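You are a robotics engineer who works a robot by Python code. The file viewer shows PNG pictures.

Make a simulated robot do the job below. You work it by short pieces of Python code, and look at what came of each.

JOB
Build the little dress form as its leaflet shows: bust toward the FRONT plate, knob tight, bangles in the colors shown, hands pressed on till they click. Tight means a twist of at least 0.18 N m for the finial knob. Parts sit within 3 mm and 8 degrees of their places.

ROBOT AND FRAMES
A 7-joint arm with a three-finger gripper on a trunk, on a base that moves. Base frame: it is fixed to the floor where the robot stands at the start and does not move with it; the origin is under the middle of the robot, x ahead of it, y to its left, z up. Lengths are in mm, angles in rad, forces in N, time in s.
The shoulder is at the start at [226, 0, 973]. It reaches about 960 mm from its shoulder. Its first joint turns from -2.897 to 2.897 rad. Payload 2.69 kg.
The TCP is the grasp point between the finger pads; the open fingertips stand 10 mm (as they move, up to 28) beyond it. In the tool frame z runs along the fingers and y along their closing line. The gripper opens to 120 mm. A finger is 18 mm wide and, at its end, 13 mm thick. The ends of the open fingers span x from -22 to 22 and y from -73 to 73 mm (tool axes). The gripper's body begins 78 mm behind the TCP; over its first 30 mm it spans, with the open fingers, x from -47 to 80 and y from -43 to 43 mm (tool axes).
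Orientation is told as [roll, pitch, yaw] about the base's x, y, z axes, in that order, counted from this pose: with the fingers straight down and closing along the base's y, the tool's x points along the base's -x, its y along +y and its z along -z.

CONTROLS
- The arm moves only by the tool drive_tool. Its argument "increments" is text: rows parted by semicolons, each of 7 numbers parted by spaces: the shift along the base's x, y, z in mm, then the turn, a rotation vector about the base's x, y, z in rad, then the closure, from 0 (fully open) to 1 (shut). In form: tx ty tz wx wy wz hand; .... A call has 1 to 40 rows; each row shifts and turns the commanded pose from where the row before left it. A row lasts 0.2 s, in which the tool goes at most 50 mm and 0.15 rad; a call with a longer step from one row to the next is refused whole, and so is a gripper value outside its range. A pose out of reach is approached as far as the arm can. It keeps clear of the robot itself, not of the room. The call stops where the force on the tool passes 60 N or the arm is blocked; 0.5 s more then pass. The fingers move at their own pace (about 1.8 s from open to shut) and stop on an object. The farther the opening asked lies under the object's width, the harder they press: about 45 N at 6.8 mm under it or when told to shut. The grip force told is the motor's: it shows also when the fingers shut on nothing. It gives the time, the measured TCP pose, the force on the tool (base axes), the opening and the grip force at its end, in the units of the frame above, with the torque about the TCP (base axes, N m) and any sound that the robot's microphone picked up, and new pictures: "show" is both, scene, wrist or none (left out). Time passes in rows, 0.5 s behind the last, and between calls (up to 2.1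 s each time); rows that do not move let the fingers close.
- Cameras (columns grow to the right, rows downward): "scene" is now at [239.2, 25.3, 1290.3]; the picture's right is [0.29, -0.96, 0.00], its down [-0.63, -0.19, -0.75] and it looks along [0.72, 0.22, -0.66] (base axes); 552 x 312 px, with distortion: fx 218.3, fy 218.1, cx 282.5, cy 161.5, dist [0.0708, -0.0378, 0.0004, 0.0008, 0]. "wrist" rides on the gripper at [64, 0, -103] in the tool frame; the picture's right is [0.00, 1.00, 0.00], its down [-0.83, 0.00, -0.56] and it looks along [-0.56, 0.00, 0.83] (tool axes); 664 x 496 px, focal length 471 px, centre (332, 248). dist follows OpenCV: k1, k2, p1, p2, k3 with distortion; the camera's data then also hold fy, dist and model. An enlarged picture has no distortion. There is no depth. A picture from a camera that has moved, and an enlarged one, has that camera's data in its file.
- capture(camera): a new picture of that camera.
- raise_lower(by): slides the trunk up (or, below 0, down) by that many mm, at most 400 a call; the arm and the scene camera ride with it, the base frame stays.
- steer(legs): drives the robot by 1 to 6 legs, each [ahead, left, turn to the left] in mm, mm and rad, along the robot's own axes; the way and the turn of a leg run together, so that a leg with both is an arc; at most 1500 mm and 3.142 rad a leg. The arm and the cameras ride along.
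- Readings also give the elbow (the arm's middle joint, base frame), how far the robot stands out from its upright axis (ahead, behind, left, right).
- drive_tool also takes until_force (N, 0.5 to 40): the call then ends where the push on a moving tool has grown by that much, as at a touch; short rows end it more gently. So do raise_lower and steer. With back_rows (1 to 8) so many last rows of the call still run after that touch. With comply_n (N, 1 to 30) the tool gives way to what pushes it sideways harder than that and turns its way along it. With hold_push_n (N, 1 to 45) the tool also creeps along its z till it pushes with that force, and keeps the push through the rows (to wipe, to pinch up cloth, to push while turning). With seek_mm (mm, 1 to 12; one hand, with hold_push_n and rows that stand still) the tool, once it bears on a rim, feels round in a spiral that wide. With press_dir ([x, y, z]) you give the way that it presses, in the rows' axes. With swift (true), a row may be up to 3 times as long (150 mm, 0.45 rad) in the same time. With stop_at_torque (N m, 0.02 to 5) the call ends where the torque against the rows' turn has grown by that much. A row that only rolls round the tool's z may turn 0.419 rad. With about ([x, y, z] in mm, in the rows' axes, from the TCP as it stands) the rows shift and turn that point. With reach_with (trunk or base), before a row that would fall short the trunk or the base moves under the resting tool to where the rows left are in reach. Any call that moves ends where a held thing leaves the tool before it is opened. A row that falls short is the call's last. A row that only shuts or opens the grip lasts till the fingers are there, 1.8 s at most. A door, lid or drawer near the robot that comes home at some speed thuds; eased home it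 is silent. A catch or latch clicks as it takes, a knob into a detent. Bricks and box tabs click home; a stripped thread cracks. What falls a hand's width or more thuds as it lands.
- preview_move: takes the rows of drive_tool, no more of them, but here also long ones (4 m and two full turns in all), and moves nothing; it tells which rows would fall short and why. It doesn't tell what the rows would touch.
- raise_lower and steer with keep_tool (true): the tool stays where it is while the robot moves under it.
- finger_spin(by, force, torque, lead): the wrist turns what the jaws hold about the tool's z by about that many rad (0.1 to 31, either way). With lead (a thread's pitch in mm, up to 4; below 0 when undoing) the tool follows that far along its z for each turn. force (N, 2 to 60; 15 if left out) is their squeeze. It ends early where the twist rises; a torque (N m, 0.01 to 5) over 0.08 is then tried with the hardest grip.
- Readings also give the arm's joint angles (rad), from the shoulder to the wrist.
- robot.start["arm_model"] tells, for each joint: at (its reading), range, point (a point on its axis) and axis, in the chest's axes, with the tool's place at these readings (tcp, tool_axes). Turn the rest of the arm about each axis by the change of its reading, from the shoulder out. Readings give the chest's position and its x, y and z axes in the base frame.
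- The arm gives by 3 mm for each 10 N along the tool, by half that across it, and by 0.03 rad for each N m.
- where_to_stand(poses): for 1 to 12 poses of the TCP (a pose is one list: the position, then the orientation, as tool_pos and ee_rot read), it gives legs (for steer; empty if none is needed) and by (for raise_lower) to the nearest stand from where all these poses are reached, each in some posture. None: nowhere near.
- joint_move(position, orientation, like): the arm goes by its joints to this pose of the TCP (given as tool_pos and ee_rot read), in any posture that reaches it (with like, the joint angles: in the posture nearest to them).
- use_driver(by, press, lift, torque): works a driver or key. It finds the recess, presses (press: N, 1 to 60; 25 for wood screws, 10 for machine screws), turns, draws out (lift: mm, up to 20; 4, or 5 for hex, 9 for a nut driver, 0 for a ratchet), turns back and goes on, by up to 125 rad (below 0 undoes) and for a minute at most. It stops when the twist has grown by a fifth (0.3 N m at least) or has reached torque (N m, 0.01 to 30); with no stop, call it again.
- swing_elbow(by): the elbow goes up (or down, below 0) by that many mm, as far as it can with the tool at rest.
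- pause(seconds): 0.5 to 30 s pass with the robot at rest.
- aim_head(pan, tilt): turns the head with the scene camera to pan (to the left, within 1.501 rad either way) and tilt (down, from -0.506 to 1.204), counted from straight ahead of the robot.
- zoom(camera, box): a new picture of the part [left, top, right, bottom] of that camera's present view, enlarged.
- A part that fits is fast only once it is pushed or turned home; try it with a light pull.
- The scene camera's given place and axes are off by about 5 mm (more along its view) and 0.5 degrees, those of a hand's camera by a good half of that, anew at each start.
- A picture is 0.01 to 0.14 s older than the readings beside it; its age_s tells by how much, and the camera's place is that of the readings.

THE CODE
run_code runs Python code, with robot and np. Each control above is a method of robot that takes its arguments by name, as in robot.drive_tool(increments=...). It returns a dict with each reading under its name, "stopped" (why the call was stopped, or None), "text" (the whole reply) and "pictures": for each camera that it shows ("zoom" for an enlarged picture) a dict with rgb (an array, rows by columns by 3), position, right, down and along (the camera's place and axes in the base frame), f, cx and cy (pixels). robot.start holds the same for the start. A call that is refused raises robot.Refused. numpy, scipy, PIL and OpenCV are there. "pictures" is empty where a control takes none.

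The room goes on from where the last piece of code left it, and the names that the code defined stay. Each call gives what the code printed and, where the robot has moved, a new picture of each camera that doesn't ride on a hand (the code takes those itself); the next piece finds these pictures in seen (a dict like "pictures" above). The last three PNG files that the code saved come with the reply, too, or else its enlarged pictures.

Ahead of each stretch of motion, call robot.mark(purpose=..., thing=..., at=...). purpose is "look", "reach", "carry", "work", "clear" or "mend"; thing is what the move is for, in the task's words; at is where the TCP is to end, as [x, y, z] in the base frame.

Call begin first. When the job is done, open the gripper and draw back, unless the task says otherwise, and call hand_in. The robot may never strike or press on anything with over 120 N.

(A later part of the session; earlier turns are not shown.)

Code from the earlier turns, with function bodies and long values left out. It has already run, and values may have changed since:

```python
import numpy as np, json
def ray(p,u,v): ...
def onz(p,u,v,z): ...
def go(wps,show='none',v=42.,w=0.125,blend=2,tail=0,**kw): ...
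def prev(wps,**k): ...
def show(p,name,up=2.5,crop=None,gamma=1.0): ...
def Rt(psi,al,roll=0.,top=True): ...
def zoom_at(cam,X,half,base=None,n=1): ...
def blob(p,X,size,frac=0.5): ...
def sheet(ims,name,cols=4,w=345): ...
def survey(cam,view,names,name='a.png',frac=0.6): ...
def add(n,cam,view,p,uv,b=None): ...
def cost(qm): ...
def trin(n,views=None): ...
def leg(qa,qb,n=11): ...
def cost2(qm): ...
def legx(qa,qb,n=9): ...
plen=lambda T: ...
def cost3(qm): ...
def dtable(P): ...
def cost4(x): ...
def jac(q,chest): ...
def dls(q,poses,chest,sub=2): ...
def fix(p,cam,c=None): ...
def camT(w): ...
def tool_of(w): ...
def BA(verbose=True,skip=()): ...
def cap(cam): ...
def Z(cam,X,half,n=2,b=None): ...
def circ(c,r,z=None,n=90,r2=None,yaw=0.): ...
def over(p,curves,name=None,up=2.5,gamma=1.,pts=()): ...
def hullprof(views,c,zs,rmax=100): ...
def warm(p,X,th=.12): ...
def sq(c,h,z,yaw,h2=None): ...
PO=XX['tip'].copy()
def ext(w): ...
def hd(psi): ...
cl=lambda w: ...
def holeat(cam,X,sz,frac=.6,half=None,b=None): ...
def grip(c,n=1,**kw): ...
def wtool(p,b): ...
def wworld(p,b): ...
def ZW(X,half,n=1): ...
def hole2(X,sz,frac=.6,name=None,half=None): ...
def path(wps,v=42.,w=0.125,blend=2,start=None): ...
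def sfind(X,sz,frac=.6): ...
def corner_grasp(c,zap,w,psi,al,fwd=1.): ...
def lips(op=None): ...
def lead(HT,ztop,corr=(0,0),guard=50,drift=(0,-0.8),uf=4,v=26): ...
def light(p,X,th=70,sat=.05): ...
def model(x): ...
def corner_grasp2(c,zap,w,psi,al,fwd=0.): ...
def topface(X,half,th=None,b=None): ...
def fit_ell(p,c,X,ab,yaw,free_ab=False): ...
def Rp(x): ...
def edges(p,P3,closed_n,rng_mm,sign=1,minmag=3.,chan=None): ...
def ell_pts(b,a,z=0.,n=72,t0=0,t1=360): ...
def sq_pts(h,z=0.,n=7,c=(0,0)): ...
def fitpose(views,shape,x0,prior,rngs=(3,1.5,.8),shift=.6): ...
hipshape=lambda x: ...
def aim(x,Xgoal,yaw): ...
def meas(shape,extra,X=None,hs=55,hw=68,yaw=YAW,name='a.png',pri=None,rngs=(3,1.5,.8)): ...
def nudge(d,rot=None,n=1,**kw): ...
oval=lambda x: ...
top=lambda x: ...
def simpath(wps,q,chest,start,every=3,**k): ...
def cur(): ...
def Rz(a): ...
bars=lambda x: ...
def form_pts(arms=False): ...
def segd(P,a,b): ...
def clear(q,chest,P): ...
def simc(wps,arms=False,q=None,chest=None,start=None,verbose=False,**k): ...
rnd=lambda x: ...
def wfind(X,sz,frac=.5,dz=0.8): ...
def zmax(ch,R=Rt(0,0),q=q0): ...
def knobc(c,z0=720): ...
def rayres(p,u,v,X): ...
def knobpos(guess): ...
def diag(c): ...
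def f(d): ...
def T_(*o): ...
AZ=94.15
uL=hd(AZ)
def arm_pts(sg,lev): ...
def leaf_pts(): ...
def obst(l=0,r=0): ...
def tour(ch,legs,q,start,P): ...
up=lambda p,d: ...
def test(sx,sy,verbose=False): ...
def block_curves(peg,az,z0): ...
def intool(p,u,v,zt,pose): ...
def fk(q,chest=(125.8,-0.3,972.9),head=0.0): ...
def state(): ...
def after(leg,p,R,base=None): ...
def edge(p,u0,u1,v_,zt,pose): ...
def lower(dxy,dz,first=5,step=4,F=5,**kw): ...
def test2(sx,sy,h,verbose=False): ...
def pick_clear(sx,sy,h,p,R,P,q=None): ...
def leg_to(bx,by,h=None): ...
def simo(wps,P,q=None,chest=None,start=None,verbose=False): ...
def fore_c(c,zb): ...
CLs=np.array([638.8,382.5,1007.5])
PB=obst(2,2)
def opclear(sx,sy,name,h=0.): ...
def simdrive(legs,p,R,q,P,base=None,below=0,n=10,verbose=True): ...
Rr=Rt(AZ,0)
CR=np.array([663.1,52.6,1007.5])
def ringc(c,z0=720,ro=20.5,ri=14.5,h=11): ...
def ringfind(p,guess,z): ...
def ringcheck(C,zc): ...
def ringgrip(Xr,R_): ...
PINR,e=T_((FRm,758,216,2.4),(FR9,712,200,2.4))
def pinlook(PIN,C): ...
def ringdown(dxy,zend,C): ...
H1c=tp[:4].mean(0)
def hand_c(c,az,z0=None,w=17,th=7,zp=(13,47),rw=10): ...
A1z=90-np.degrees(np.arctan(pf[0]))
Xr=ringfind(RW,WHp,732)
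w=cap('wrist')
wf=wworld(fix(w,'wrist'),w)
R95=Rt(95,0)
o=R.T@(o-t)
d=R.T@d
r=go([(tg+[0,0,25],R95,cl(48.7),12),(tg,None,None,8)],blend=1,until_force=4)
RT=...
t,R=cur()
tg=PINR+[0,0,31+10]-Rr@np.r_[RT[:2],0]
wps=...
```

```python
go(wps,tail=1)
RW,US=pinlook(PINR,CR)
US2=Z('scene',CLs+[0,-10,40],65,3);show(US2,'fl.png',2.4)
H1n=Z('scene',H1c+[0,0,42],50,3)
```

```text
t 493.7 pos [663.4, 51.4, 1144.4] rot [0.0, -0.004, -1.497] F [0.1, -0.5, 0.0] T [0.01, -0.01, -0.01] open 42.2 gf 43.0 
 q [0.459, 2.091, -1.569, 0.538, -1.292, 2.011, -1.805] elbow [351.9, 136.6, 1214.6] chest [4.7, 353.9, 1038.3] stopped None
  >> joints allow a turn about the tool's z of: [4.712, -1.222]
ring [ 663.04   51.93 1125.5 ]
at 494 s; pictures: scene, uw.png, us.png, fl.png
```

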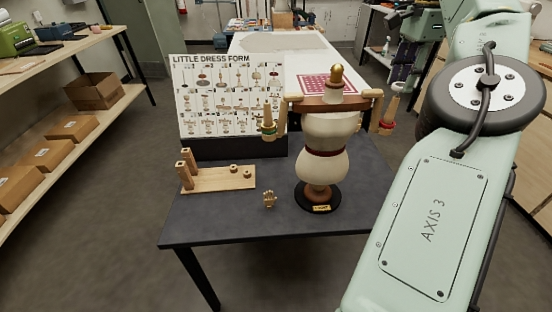

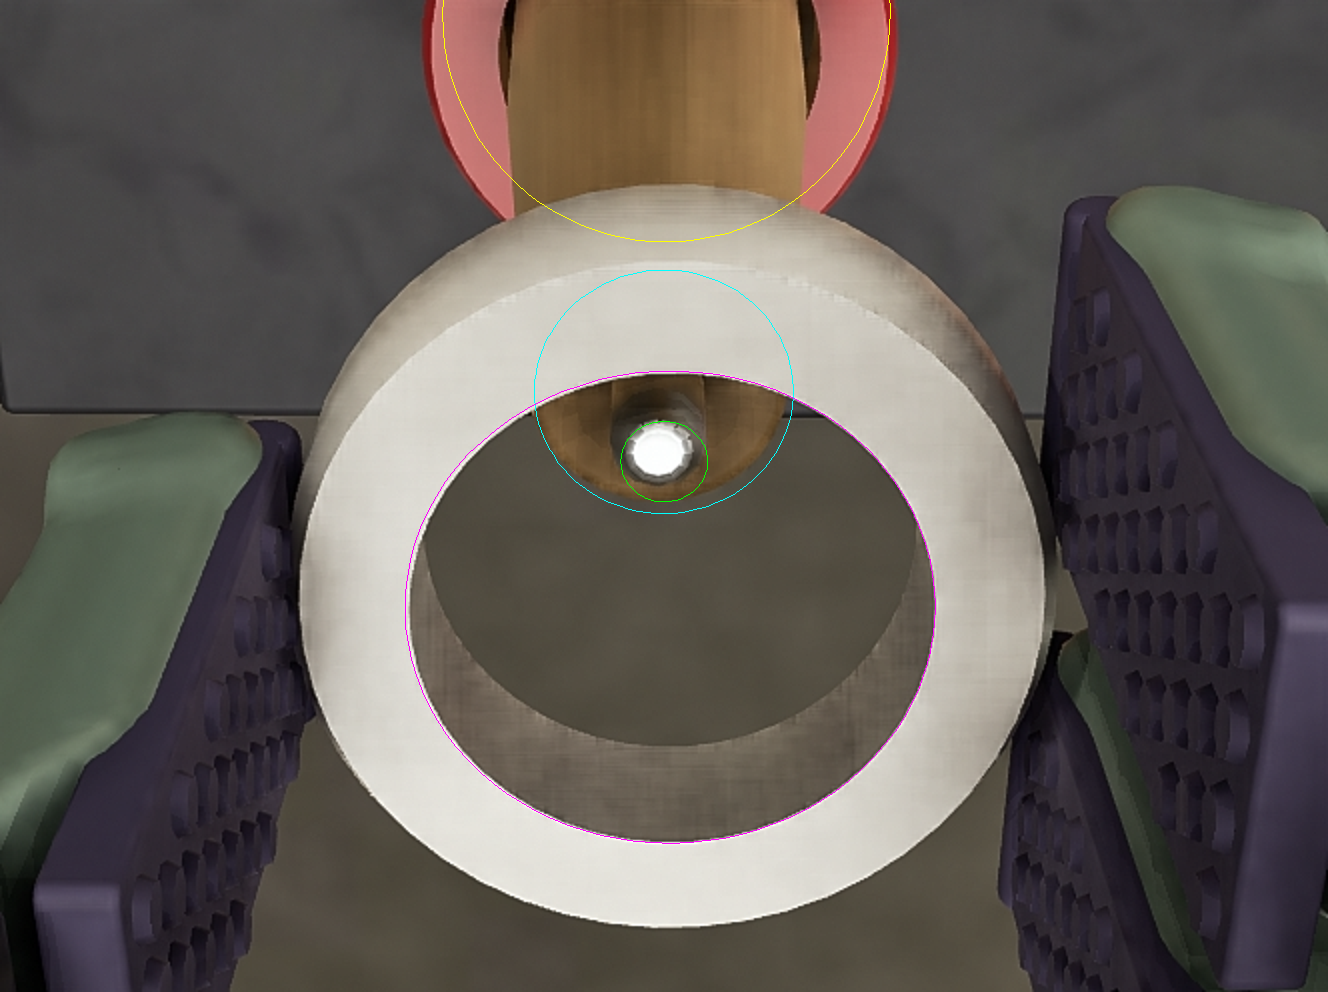

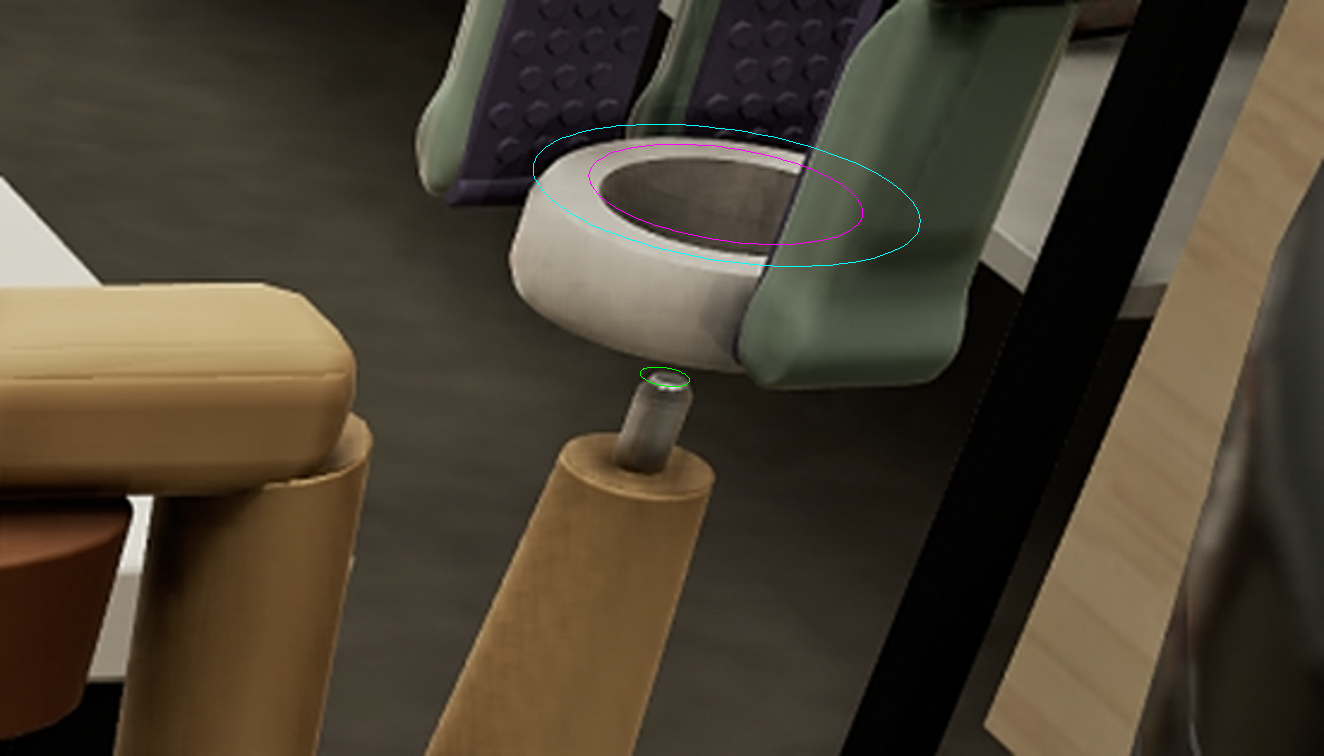

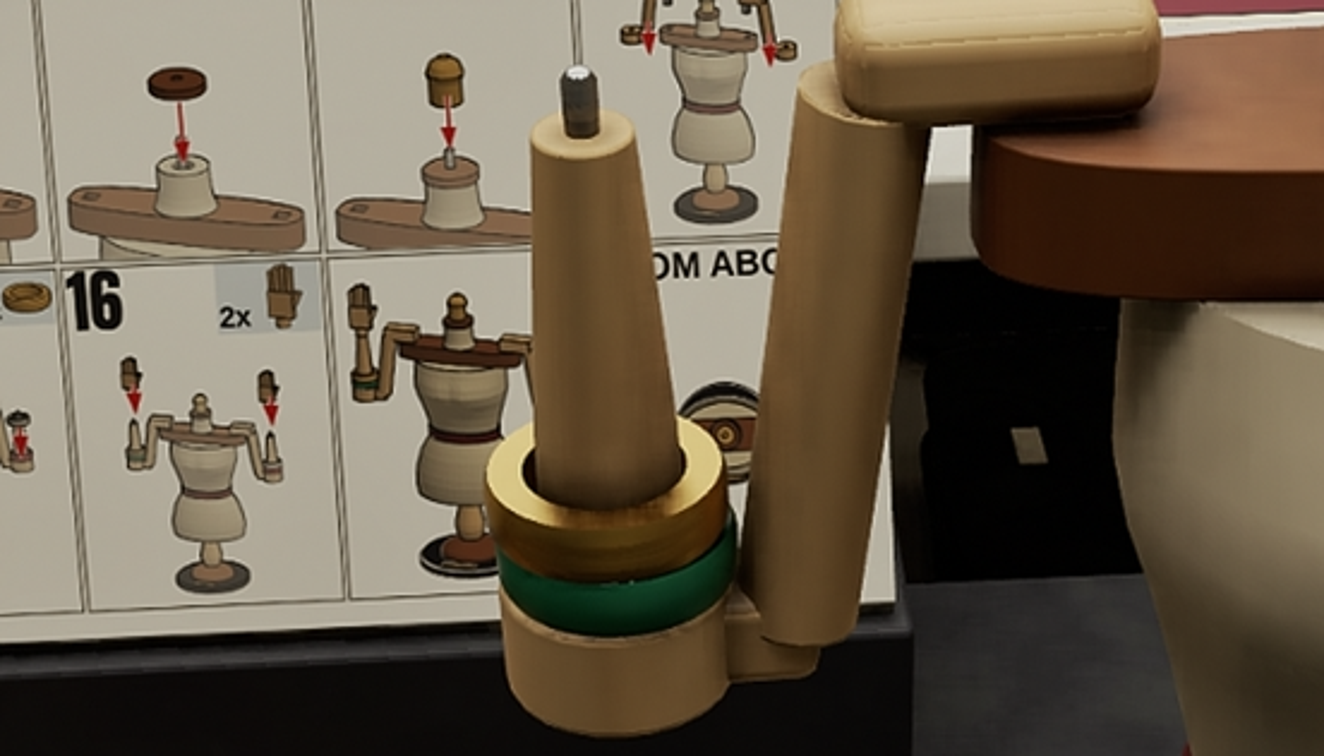

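```python
US,RW=ringdown([-0.5,1.6],1052,CR)
```

```text
t 495.0 pos [665.3, 52.0, 1089.3] rot [0.0, 0.002, -1.498] F [-0.8, -0.7, -0.4] T [0.01, -0.01, -0.01] open 42.2 gf 43.4 
 q [0.6, 2.021, -1.529, 0.815, -1.257, 1.902, -1.667] elbow [329.3, 95.3, 1195.5] chest [4.7, 353.9, 1038.3] stopped None
  >> joints allow a turn about the tool's z of: [4.712, -1.222]
t 497.0 pos [664.9, 51.8, 1050.9] rot [0.0, 0.002, -1.498] F [0.4, 0.0, -0.9] T [0.04, -0.03, 0.0] open 42.2 gf 43.1 
 q [0.663, 1.976, -1.527, 0.942, -1.258, 1.838, -1.613] elbow [319.7, 74.1, 1180.4] chest [4.6, 353.8, 1038.3] stopped None
  >> joints allow a turn about the tool's z of: [4.712, -1.396]
at 497 s; pictures: scene, us.png, uw.png
```

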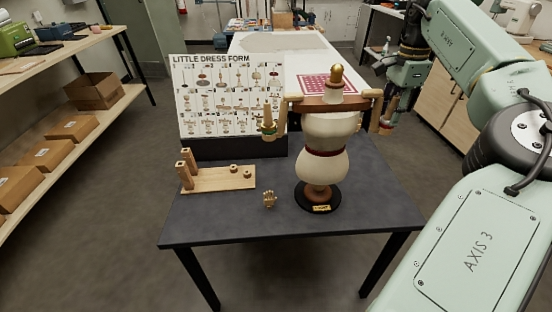

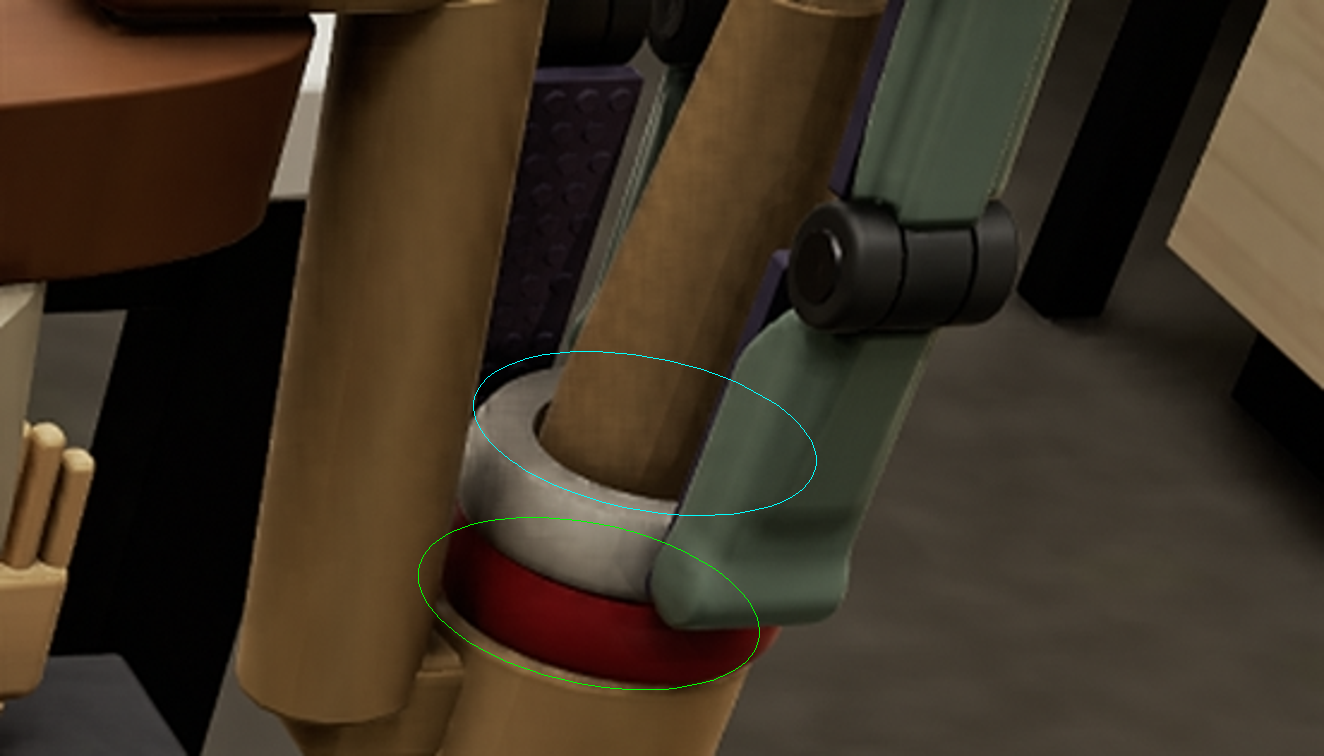

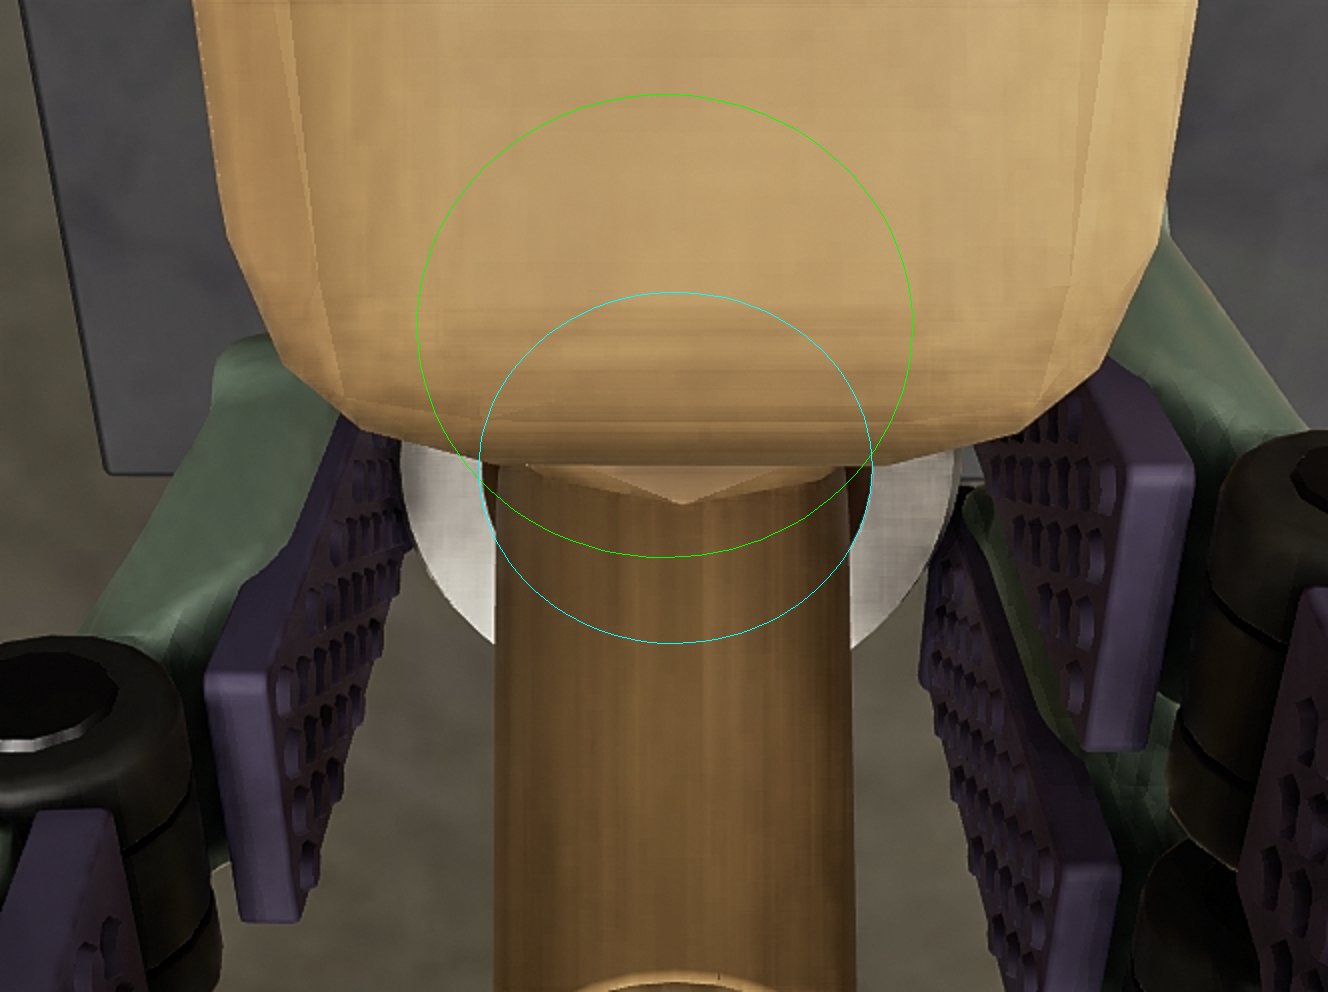

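```python
t,R=cur()
def boxpts(t,R):
    # gripper body and camera, as points
    g=[[x_,y_,z_] for x_ in(-47,0,47) for y_ in(-43,0,43) for z_ in(-78,-110,-150)]+[[x_,y_,z_] for x_ in(55,68,82,92) for y_ in(-16,0,16) for z_ in(-92,-105,-120,-135)]
    return t+np.array(g)@R.T
from scipy.spatial import cKDTree
KD=cKDTree(np.vstack([PB,circ(PO,14,1145,16),circ(PO,16,1166,24),circ(PO,11,1175,16),circ(PO,23.5,1140,24)]))
for al in(24,30,36,42):
    Rh=Rt(A1z-180,al,top=False);cH=H1c+[0,0,31];tH=cH-14*Rh[:,2]
    print('lean',al)
    q_,e_=simo([(t+[0,0,85]-20*uL,None,None),([560,40,1140],None,None),([470,230,1080],None,None),([490,430,920],Rh,None),(tH-75*Rh[:,2]-[40,0,0],None,None),(tH-50*Rh[:,2],None,None)],PB)
    print('  at look',{k:int(v) for k,v in clear(q_,state()[1],PB).items()})
    q_,e_=simo([(tH,None,None)],PB,q=q_,start=e_)
    print('  at grip',{k:int(v) for k,v in clear(q_,state()[1],PB).items()})
    tP=PINR+[0,0,5+31]-14*Rh[:,2]
    q_,e_=simo([(tH+[-8,0,20],None,None),([500,400,850],None,None),([470,230,1080],None,None),([560,60,1160],None,None),(tP,None,None),(tP-[0,0,16],None,None)],PB,q=q_,start=e_)
    print('  body to form at seat',KD.query(boxpts(e_[0],Rh))[0].min())
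```

```text
lean 24
rows 22 min clearance {'upper': 121, 'fore': 40, 'wrist': 21, 'cam': 39} max ik err 0.2 max q1 1.13 end q [ 0.12  1.92 -1.93  1.72 -1.44  1.56 -0.44] elbow [ 426.  215. 1150.]
  at look {'upper': 121, 'fore': 40, 'wrist': 38, 'cam': 141}
rows 4 min clearance {'upper': 110, 'fore': 19, 'wrist': 38, 'cam': 143} max ik err 0.1 max q1 0.14 end q [ 0.14  1.86 -2.    1.73 -1.51  1.5  -0.44] elbow [ 430.  205. 1128.]
  at grip {'upper': 110, 'fore': 19, 'wrist': 38, 'cam': 158}
rows 20 min clearance {'upper': 115, 'fore': 24, 'wrist': 36, 'cam': 25} max ik err 0.2 max q1 0.99 end q [ 0.6   2.1  -1.49  1.05 -1.58  1.93 -1.57] elbow [ 319.  104. 1223.]
  body to form at seat 28.349567003349026
lean 30
rows 22 min clearance {'upper': 111, 'fore': 51, 'wrist': 21, 'cam': 39} max ik err 0.2 max q1 1.13 end q [ 0.04  1.91 -1.97  1.68 -1.47  1.64 -0.41] elbow [ 436.  241. 1144.]
  at look {'upper': 111, 'fore': 51, 'wrist': 58, 'cam': 160}
rows 4 min clearance {'upper': 100, 'fore': 29, 'wrist': 58, 'cam': 161} max ik err 0.1 max q1 0.07 end q [ 0.07  1.85 -2.03  1.7  -1.54  1.57 -0.4 ] elbow [ 438.  227. 1123.]
  at grip {'upper': 100, 'fore': 29, 'wrist': 58, 'cam': 173}
rows 20 min clearance {'upper': 105, 'fore': 34, 'wrist': 52, 'cam': 10} max ik err 0.2 max q1 0.97 end q [ 0.61  2.11 -1.5   1.13 -1.65  1.92 -1.53] elbow [ 317.  103. 1225.]
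  body to form at seat 16.982563364386714
lean 36
rows 22 min clearance {'upper': 103, 'fore': 59, 'wrist': 21, 'cam': 39} max ik err 0.2 max q1 1.13 end q [-0.04  1.89 -2.01  1.64 -1.5   1.71 -0.38] elbow [ 444.  266. 1136.]
  at look {'upper': 103, 'fore': 59, 'wrist': 78, 'cam': 179}
rows 4 min clearance {'upper': 93, 'fore': 38, 'wrist': 78, 'cam': 180} max ik err 0.1 max q1 0.0 end q [ 0.    1.84 -2.07  1.66 -1.56  1.65 -0.38] elbow [ 445.  249. 1118.]
  at grip {'upper': 93, 'fore': 38, 'wrist': 78, 'cam': 188}
rows 20 min clearance {'upper': 98, 'fore': 42, 'wrist': 38, 'cam': -3} max ik err 10.3 max q1 0.97 end q [ 0.61  2.11 -1.51  1.2  -1.72  1.93 -1.48] elbow [ 316.  102. 1225.]
  body to form at seat 3.7834347727332434
lean 42
rows 23 min clearance {'upper': 99, 'fore': 65, 'wrist': 20, 'cam': 38} max ik err 0.2 max q1 1.13 end q [-0.12  1.86 -2.05  1.59 -1.53  1.79 -0.36] elbow [ 450.  291. 1125.]
  at look {'upper': 99, 'fore': 65, 'wrist': 97, 'cam': 198}
rows 4 min clearance {'upper': 89, 'fore': 45, 'wrist': 97, 'cam': 198} max ik err 0.1 max q1 -0.06 end q [-0.06  1.82 -2.1   1.62 -1.59  1.73 -0.36] elbow [ 451.  270. 1109.]
  at grip {'upper': 89, 'fore': 45, 'wrist': 97, 'cam': 203}
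rows 20 min clearance {'upper': 92, 'fore': 49, 'wrist': 23, 'cam': -15} max ik err 23.7 max q1 0.98 end q [ 0.61  2.11 -1.53  1.27 -1.8   1.93 -1.45] elbow [ 316.  102. 1225.]
  body to form at seat 2.4846090381099994
at 497 s; pictures: none, as the robot has not moved
```

```python
Rh=Rt(A1z-180,27,top=False);u1=hd(A1z)
def handgrip(c,u,Rh): return np.array(c)+[0,0,24+1]-4*u-28*Rh[:,2]+Rh@[0,0.7,0]
tH=handgrip(H1c,u1,Rh);print(tH)
wps=[(t+[0,0,22],None,None,20),(t+[0,0,88]-22*uL,None,None),([570,35,1142],None,None),([470,230,1080],None,cl(38)),([490,450,930],Rh,None),(tH-115*Rh[:,2]-[12,0,0],None,None),(tH-85*Rh[:,2],None,None,25),(tH-52*Rh[:,2],None,None,25)]
simo(wps+[(tH,None,None)],PB);prev(wps+[(tH,None,None)])
print([int(KD.query(boxpts(p,R_))[0].min()) for p,R_,g in path(wps+[(tH,None,None)])])
over(H1n,hand_c(H1c,A1z),'a.png',2.4)
```

```text
[598.14 401.24 769.95]
rows 26 min clearance {'upper': 106, 'fore': 26, 'wrist': 15, 'cam': 33} max ik err 0.2 max q1 1.13 end q [ 0.1   1.87 -2.    1.71 -1.52  1.55 -0.42] elbow [ 434.  217. 1129.]
26 every row is in reach
[25, 42, 73, 93, 101, 106, 105, 91, 84, 93, 103, 108, 99, 91, 96, 104, 99, 93, 84, 63, 53, 55, 54, 53, 59, 65]
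at 497 s; pictures: scene, a.png
```

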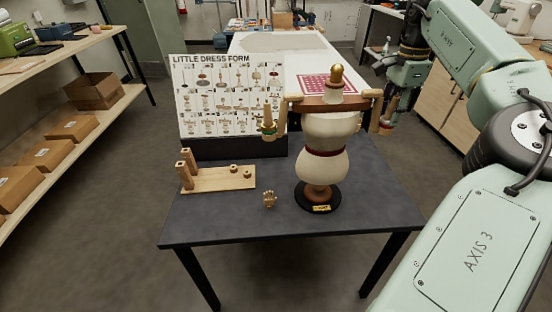

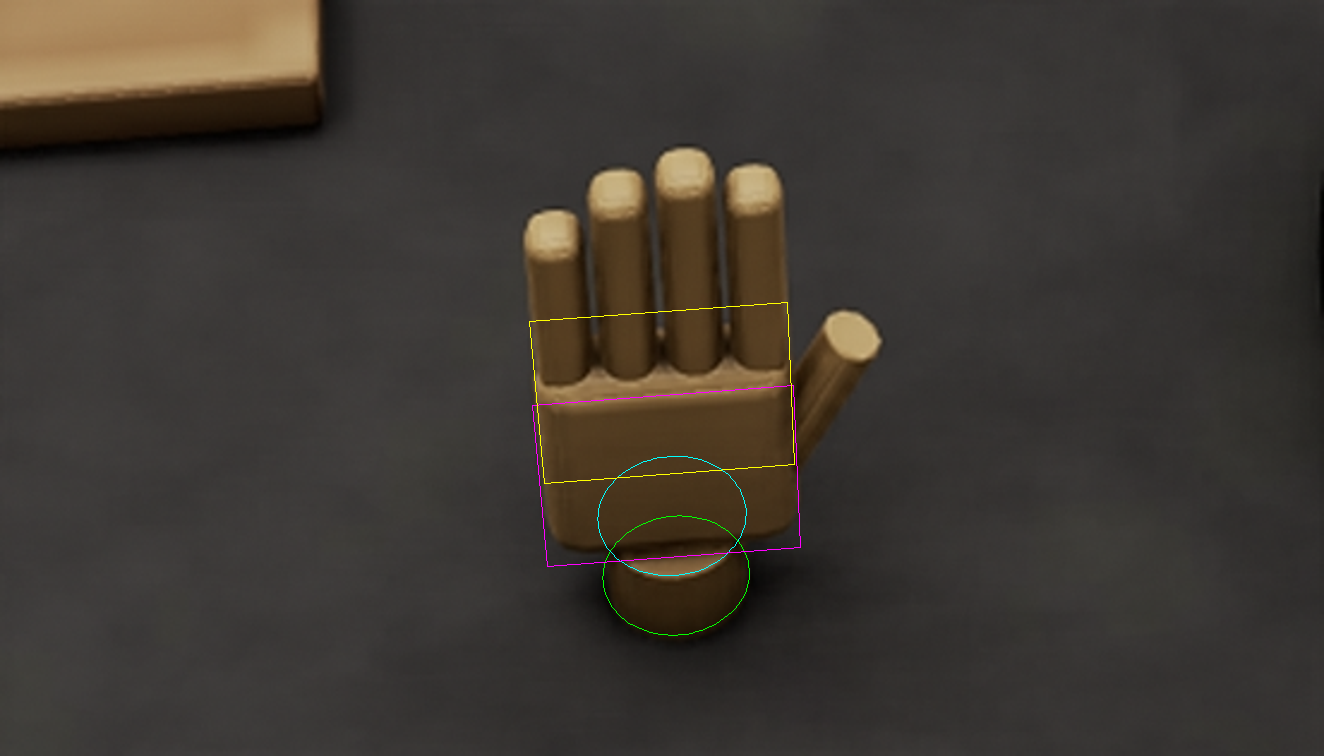

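```python
wps[1]=(t+[0,0,80]-40*uL,None,None);wps[2]=([570,10,1138],None,None)
prev(wps)
robot.mark(purpose='clear',thing='white bangle',at=[668,12,1131])
grip(cl(58))
robot.mark(purpose='reach',thing='hand',at=[598,401,770])
go(wps,tail=1)
HW=ZW(H1c+[0,0,42],50,2);over(HW,hand_c(H1c+[0,0,1.5],A1z,th=6),'uw.png',2)
US=Z('scene',CR+[0,10,45],65,3);show(US,'us.png',2.4)
```

```text
25 every row is in reach
t 497.8 pos [664.9, 52.1, 1051.6] rot [0.0, 0.002, -1.498] F [-0.8, 0.1, -0.4] T [-0.01, -0.03, 0.01] open 57.9 gf 0.2 
 q [0.658, 1.976, -1.529, 0.937, -1.26, 1.838, -1.616] elbow [320.5, 76.5, 1179.1] chest [4.7, 353.8, 1038.3] stopped None
  >> mean force: [0.11, -0.23, 0.03]
  >> joints allow a turn about the tool's z of: [4.712, -1.396]
t 503.2 pos [595.4, 424.8, 818.1] rot [-0.001, -0.471, -1.483] F [-0.1, 0.9, -0.4] T [-0.01, 0.01, -0.02] open 37.7 gf 0.1 
 q [0.106, 1.841, -1.847, 1.7, -1.52, 1.702, -0.422] elbow [436.2, 218.5, 1127.8] chest [4.7, 353.8, 1038.5] stopped None
  >> joints allow a turn about the tool's z of: [3.491, -2.443]
at 503 s; pictures: scene, uw.png, us.png
```

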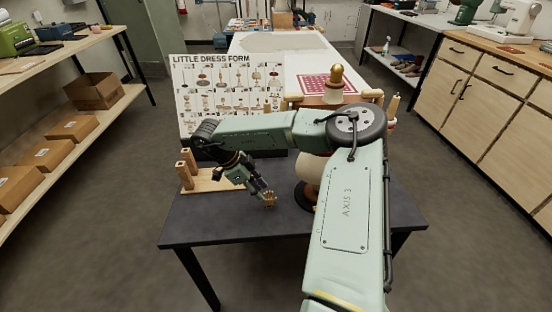

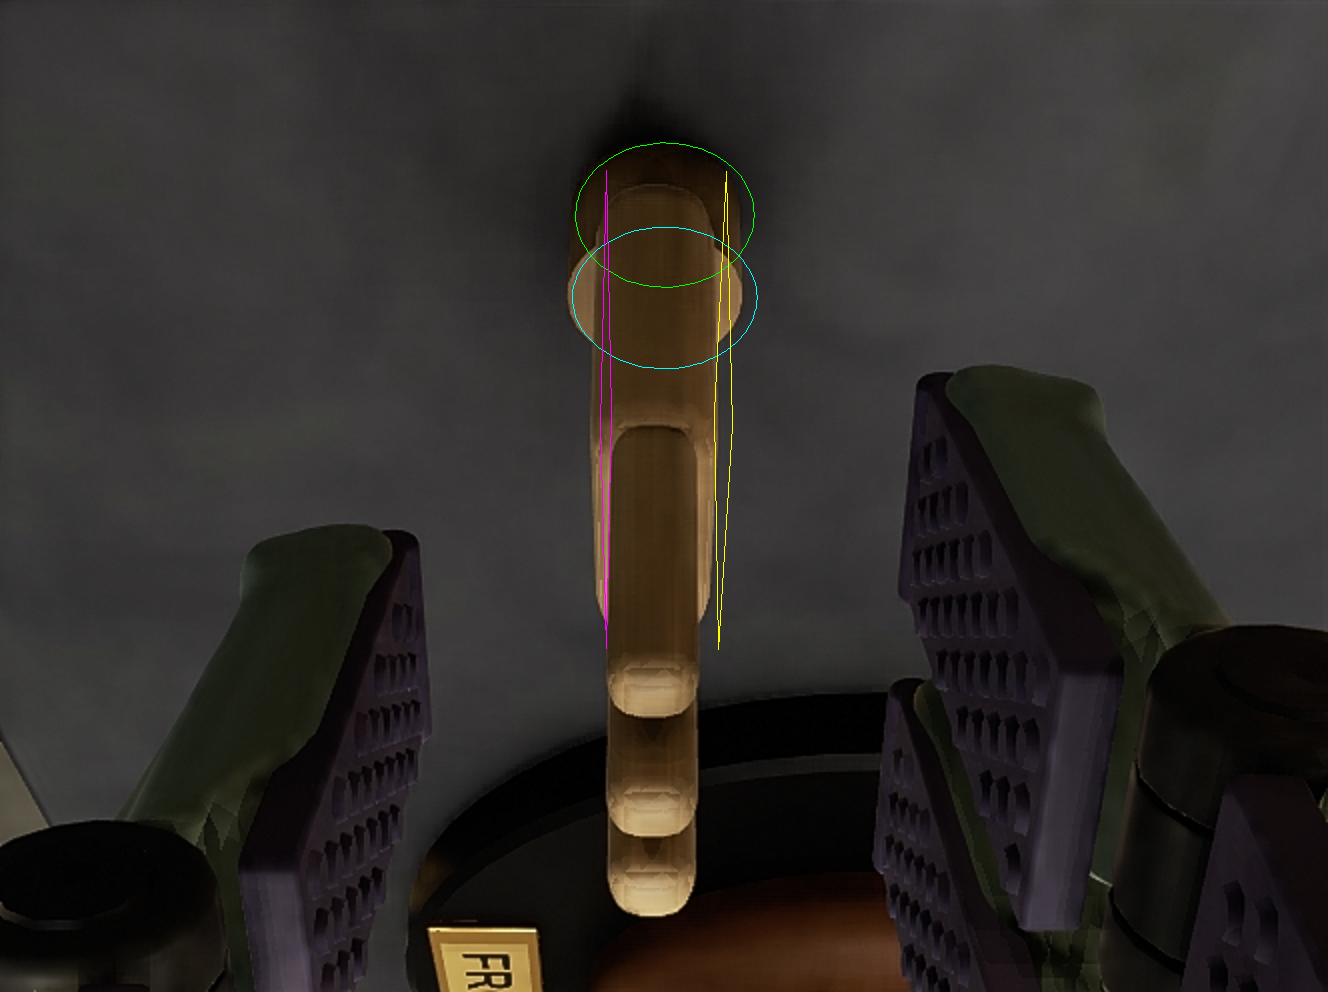

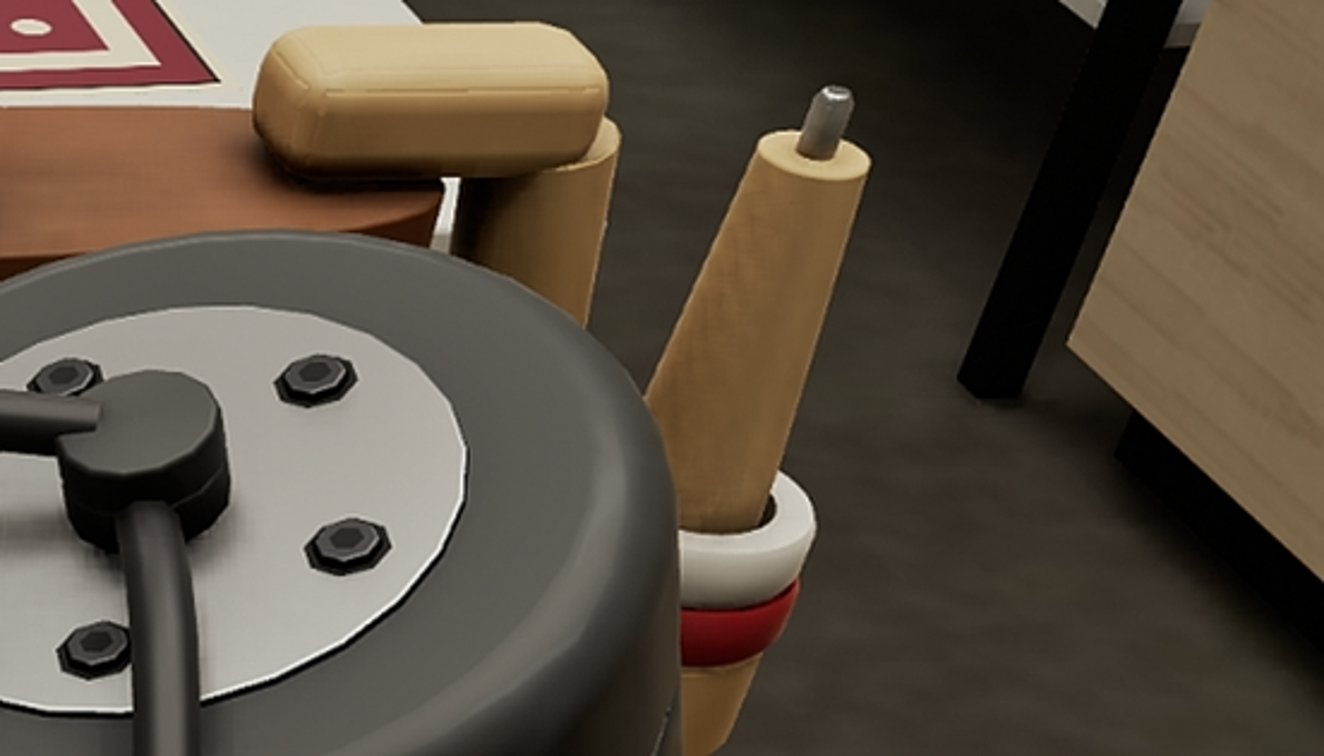

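```python
tH2=tH+[-1.1,0,0]
go([(tH2,Rh,cl(28))],v=18,tail=1)
HW0=ZW(H1c+[0,0,30],35,1);t,R=cur();print('hand base in tool',R.T@(H1c+[-1.1,0,1.5]-t))
over(HW0,hand_c(H1c+[-1.1,0,1.5],A1z,th=6,rw=9.5),'uw.png',2,pts=[t+R@[0,-0.7,14]])
```

```text
t 504.5 pos [597.5, 401.7, 768.8] rot [-0.001, -0.47, -1.484] F [-0.4, -0.1, -0.1] T [0.0, 0.02, 0.02] open 28.0 gf 0.0 
 q [0.138, 1.782, -1.918, 1.716, -1.597, 1.632, -0.419] elbow [437.3, 201.2, 1105.2] chest [4.7, 353.8, 1038.5] stopped None
  >> joints allow a turn about the tool's z of: [3.491, -2.443]
hand base in tool [13.33 -1.37 46.25]
at 505 s; pictures: scene, uw.png
```

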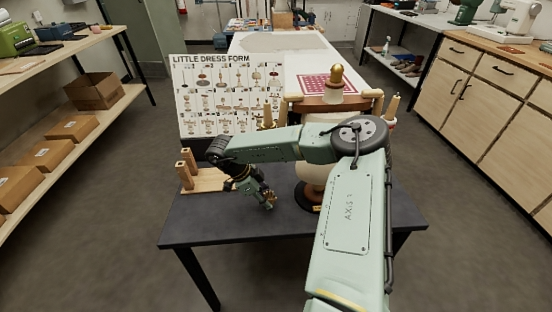

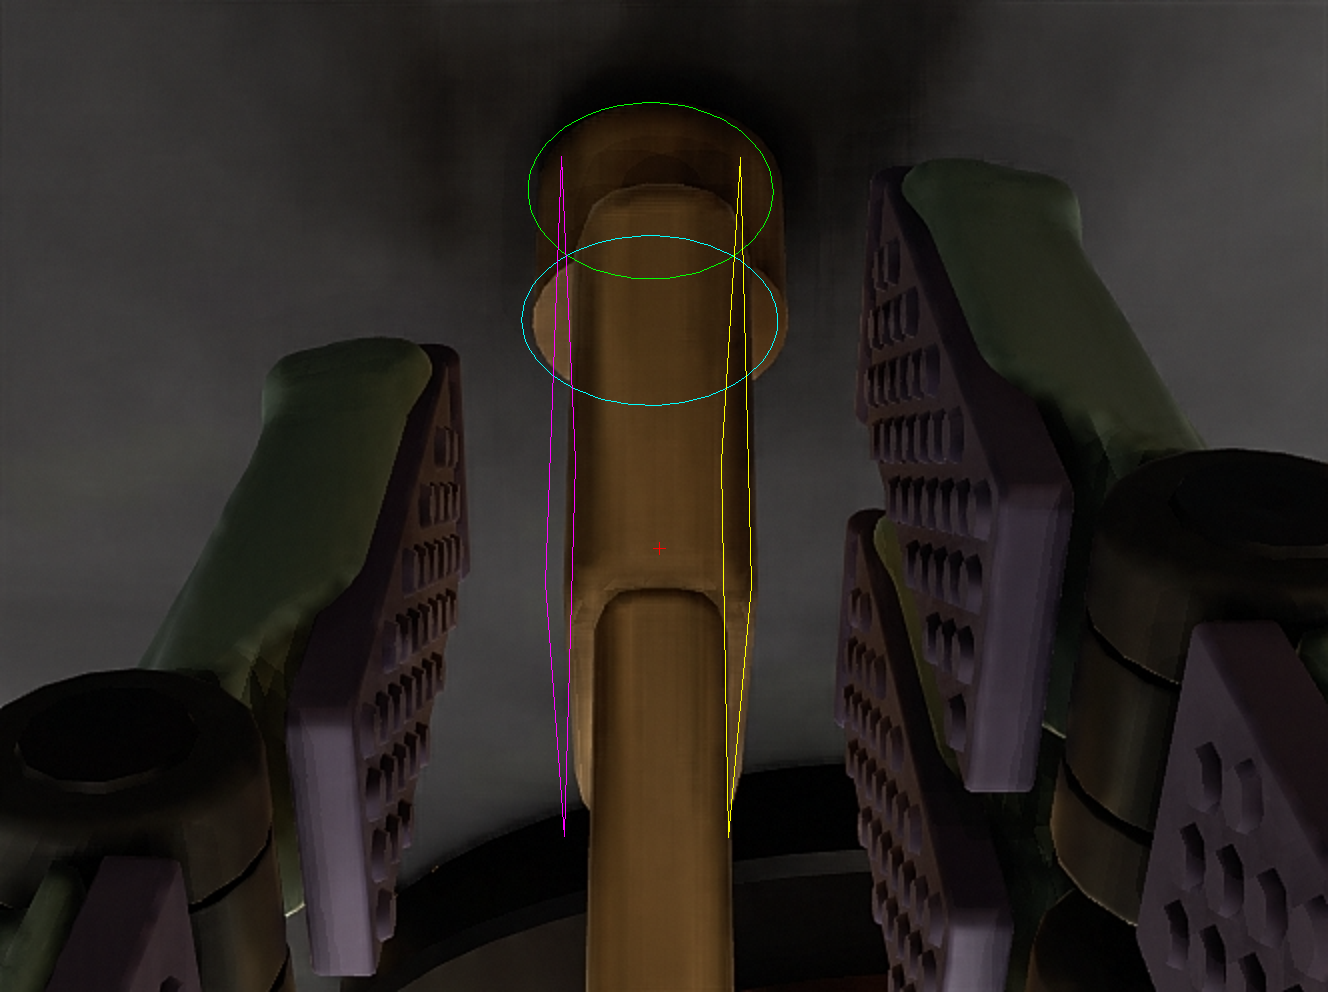

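```python
r=grip(cl(2));TGH=cur();t,R=TGH
HB=R.T@(H1c+[-0.4,0,1.5]-t);HB[1]=-0.6;HUP=R.T@[0,0,1.];print(HB,HUP)
HW1=ZW(H1c+[0,0,30],35,2);over(HW1,hand_c(t+R@HB,A1z,th=6,rw=9.5),'uw.png',2,0.7)
HS1=Z('scene',H1c+[0,0,42],50,3);over(HS1,hand_c(H1c,A1z,th=6,rw=9.5),'us.png',2.4,0.7)
```

```text
t 505.5 pos [597.5, 401.7, 768.8] rot [-0.001, -0.47, -1.484] F [0.4, -0.5, -0.3] T [-0.02, 0.02, 0.0] open 11.9 gf 38.3 
 q [0.138, 1.782, -1.918, 1.716, -1.597, 1.632, -0.419] elbow [437.3, 201.2, 1105.2] chest [4.7, 353.8, 1038.5] stopped None
  >> mean force: [0.25, 0.12, 0.04]
  >> joints allow a turn about the tool's z of: [3.491, -2.443]
[13.27 -0.6  46.3 ] [-0.45 -0.   -0.89]
at 506 s; pictures: scene, uw.png, us.png
```

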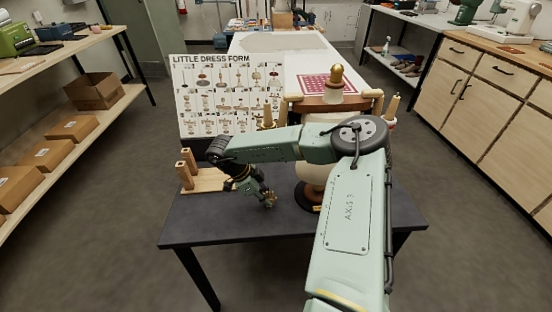

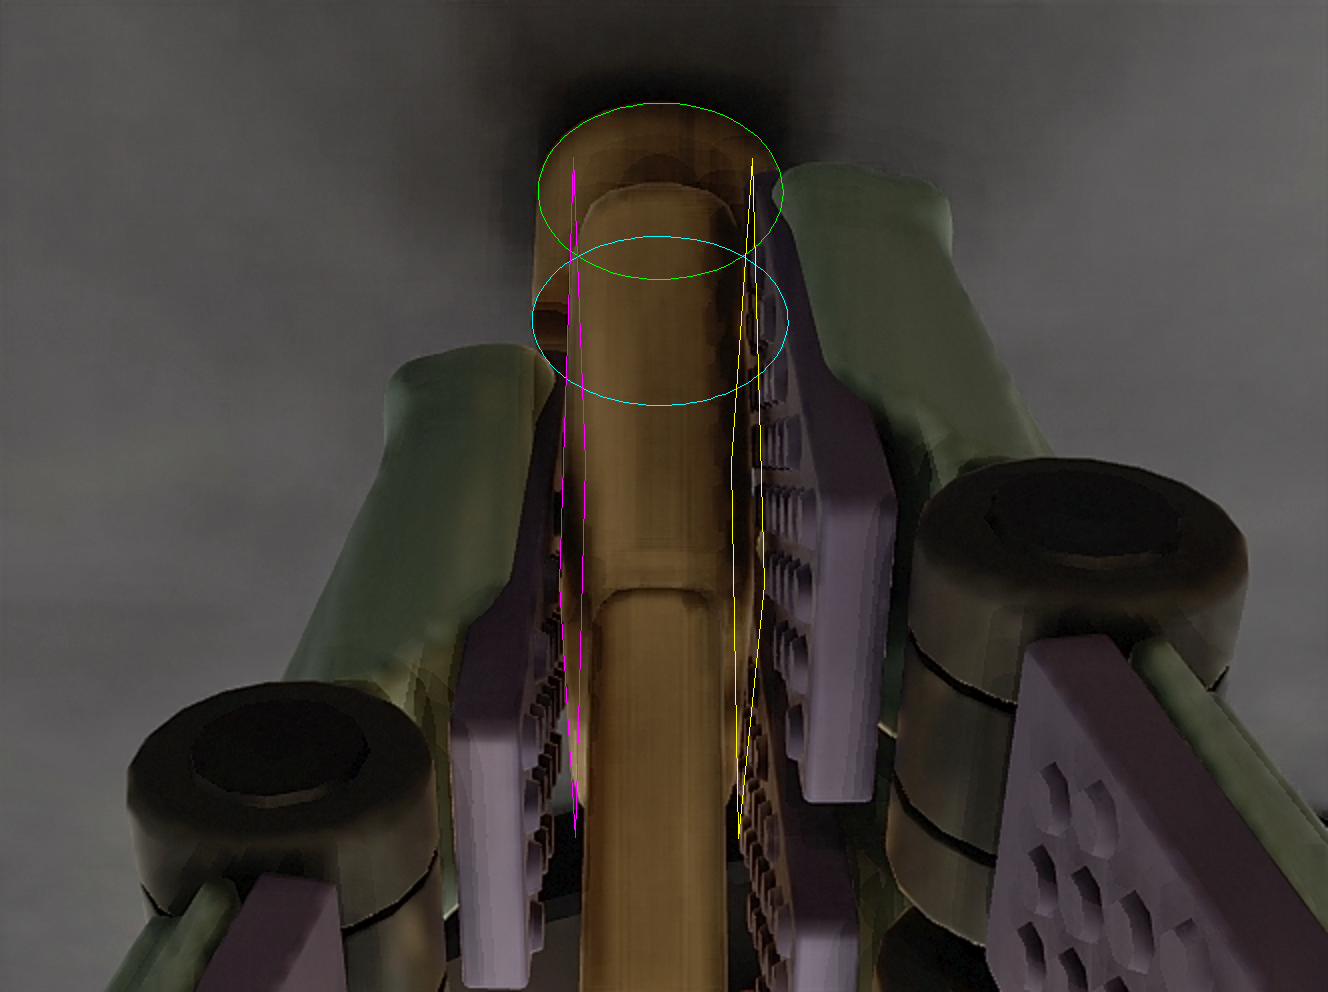

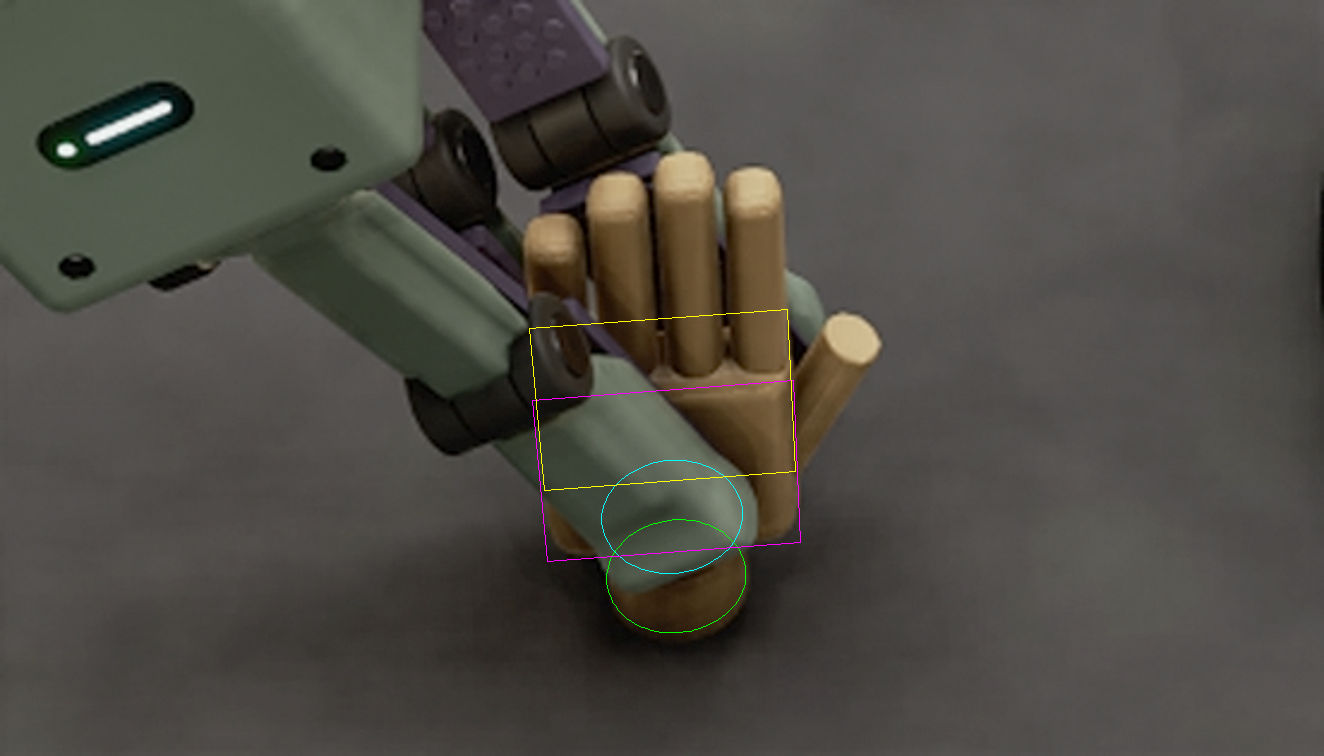

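```python
Rp=Rt(AZ-180,27,top=False);t,R=cur()
tP=PINR+[0,0,8.5]-Rp@HB;print(tP)
wps=[(t+[-6,2,25],None,None,20),([500,410,860],None,None),([465,240,1080],Rp,None),([560,62,1162],None,None),(tP+[-25,0,1.5],None,None,35),(tP,None,None,18)]
simo(wps+[(tP-[0,0,19],None,None)],PB,verbose=True);prev(wps+[(tP-[0,0,19],None,None)])
print([int(KD.query(boxpts(p,R_))[0].min()) for p,R_,g in path(wps+[(tP-[0,0,19],None,None)])])
```

```text
[ 662.73   60.72 1159.48]
rows 22 min clearance {'upper': 99, 'fore': 24, 'wrist': 44, 'cam': 18} max ik err 0.1 max q1 0.97 end q [ 0.59  2.11 -1.49  1.07 -1.62  1.94 -1.54] elbow [ 321.  107. 1225.]
[596. 402. 774.] [ 0.14  1.79 -1.91  1.72 -1.59  1.64 -0.42] [ 435.  204. 1105.] {'upper': 99, 'fore': 24, 'wrist': 46, 'cam': 159}
[534. 408. 835.] [ 0.22  1.9  -1.79  1.94 -1.47  1.71 -0.3 ] [ 416.  185. 1148.] {'upper': 132, 'fore': 82, 'wrist': 65, 'cam': 152}
[490. 359. 925.] [ 0.45  2.05 -1.56  2.11 -1.31  1.78 -0.34] [ 359.  132. 1204.] {'upper': 216, 'fore': 117, 'wrist': 80, 'cam': 136}
[ 474.  283. 1024.] [ 0.75  2.13 -1.29  2.1  -1.21  1.9  -0.58] [ 278.   81. 1238.] {'upper': 313, 'fore': 154, 'wrist': 103, 'cam': 139}
[ 489.  196. 1100.] [ 0.95  2.14 -1.17  1.93 -1.26  2.01 -0.9 ] [ 225.   55. 1245.] {'upper': 363, 'fore': 166, 'wrist': 100, 'cam': 134}
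[ 543.   94. 1147.] [ 0.95  2.15 -1.24  1.59 -1.43  2.   -1.28] [ 224.   55. 1245.] {'upper': 363, 'fore': 150, 'wrist': 85, 'cam': 83}
[ 629.   61. 1161.] [ 0.69  2.15 -1.42  1.18 -1.57  1.97 -1.51] [ 293.   93. 1239.] {'upper': 298, 'fore': 135, 'wrist': 75, 'cam': 39}
[ 663.   61. 1140.] [ 0.59  2.11 -1.49  1.07 -1.62  1.94 -1.54] [ 321.  107. 1225.] {'upper': 264, 'fore': 107, 'wrist': 59, 'cam': 18}
22 every row is in reach
[62, 52, 45, 60, 73, 81, 88, 94, 93, 98, 113, 114, 103, 88, 73, 72, 71, 51, 35, 31, 26, 22]
at 506 s; pictures: scene
```

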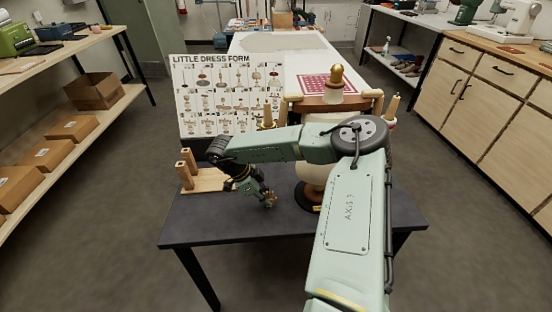

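```python
robot.mark(purpose='carry',thing='hand',at=[662.7,60.7,1141])
go(wps,tail=1)
def handlook(PIN,half=26):
    t,R=cur();B=t+R@HB
    cv=[circ(PIN,2.9,PIN[2]-10.5),circ(PIN,8.5,PIN[2]-10.5),circ(B,9.5),circ(B,9.5,B[2]+13.5)]
    W=ZW(PIN+[0,0,0],half,2);over(W,cv,'uw.png',2,0.8)
    S=Z('scene',PIN+[0,0,3],half,4);over(S,cv,'us.png',2.4,0.8);print('base',B);return W,S,B
W,S,B=handlook(PINR)
```

```text
t 510.2 pos [662.2, 60.2, 1160.0] rot [-0.002, -0.474, -1.496] F [0.1, 0.1, 0.4] T [-0.02, -0.02, -0.06] open 11.9 gf 45.5 
 q [0.567, 2.133, -1.492, 1.007, -1.62, 1.958, -1.585] elbow [323.4, 118.1, 1232.0] chest [4.7, 353.8, 1038.3] stopped None
  >> joints allow a turn about the tool's z of: [4.538, -1.396]
base [ 662.17   50.52 1112.68]
at 510 s; pictures: scene, uw.png, us.png
```

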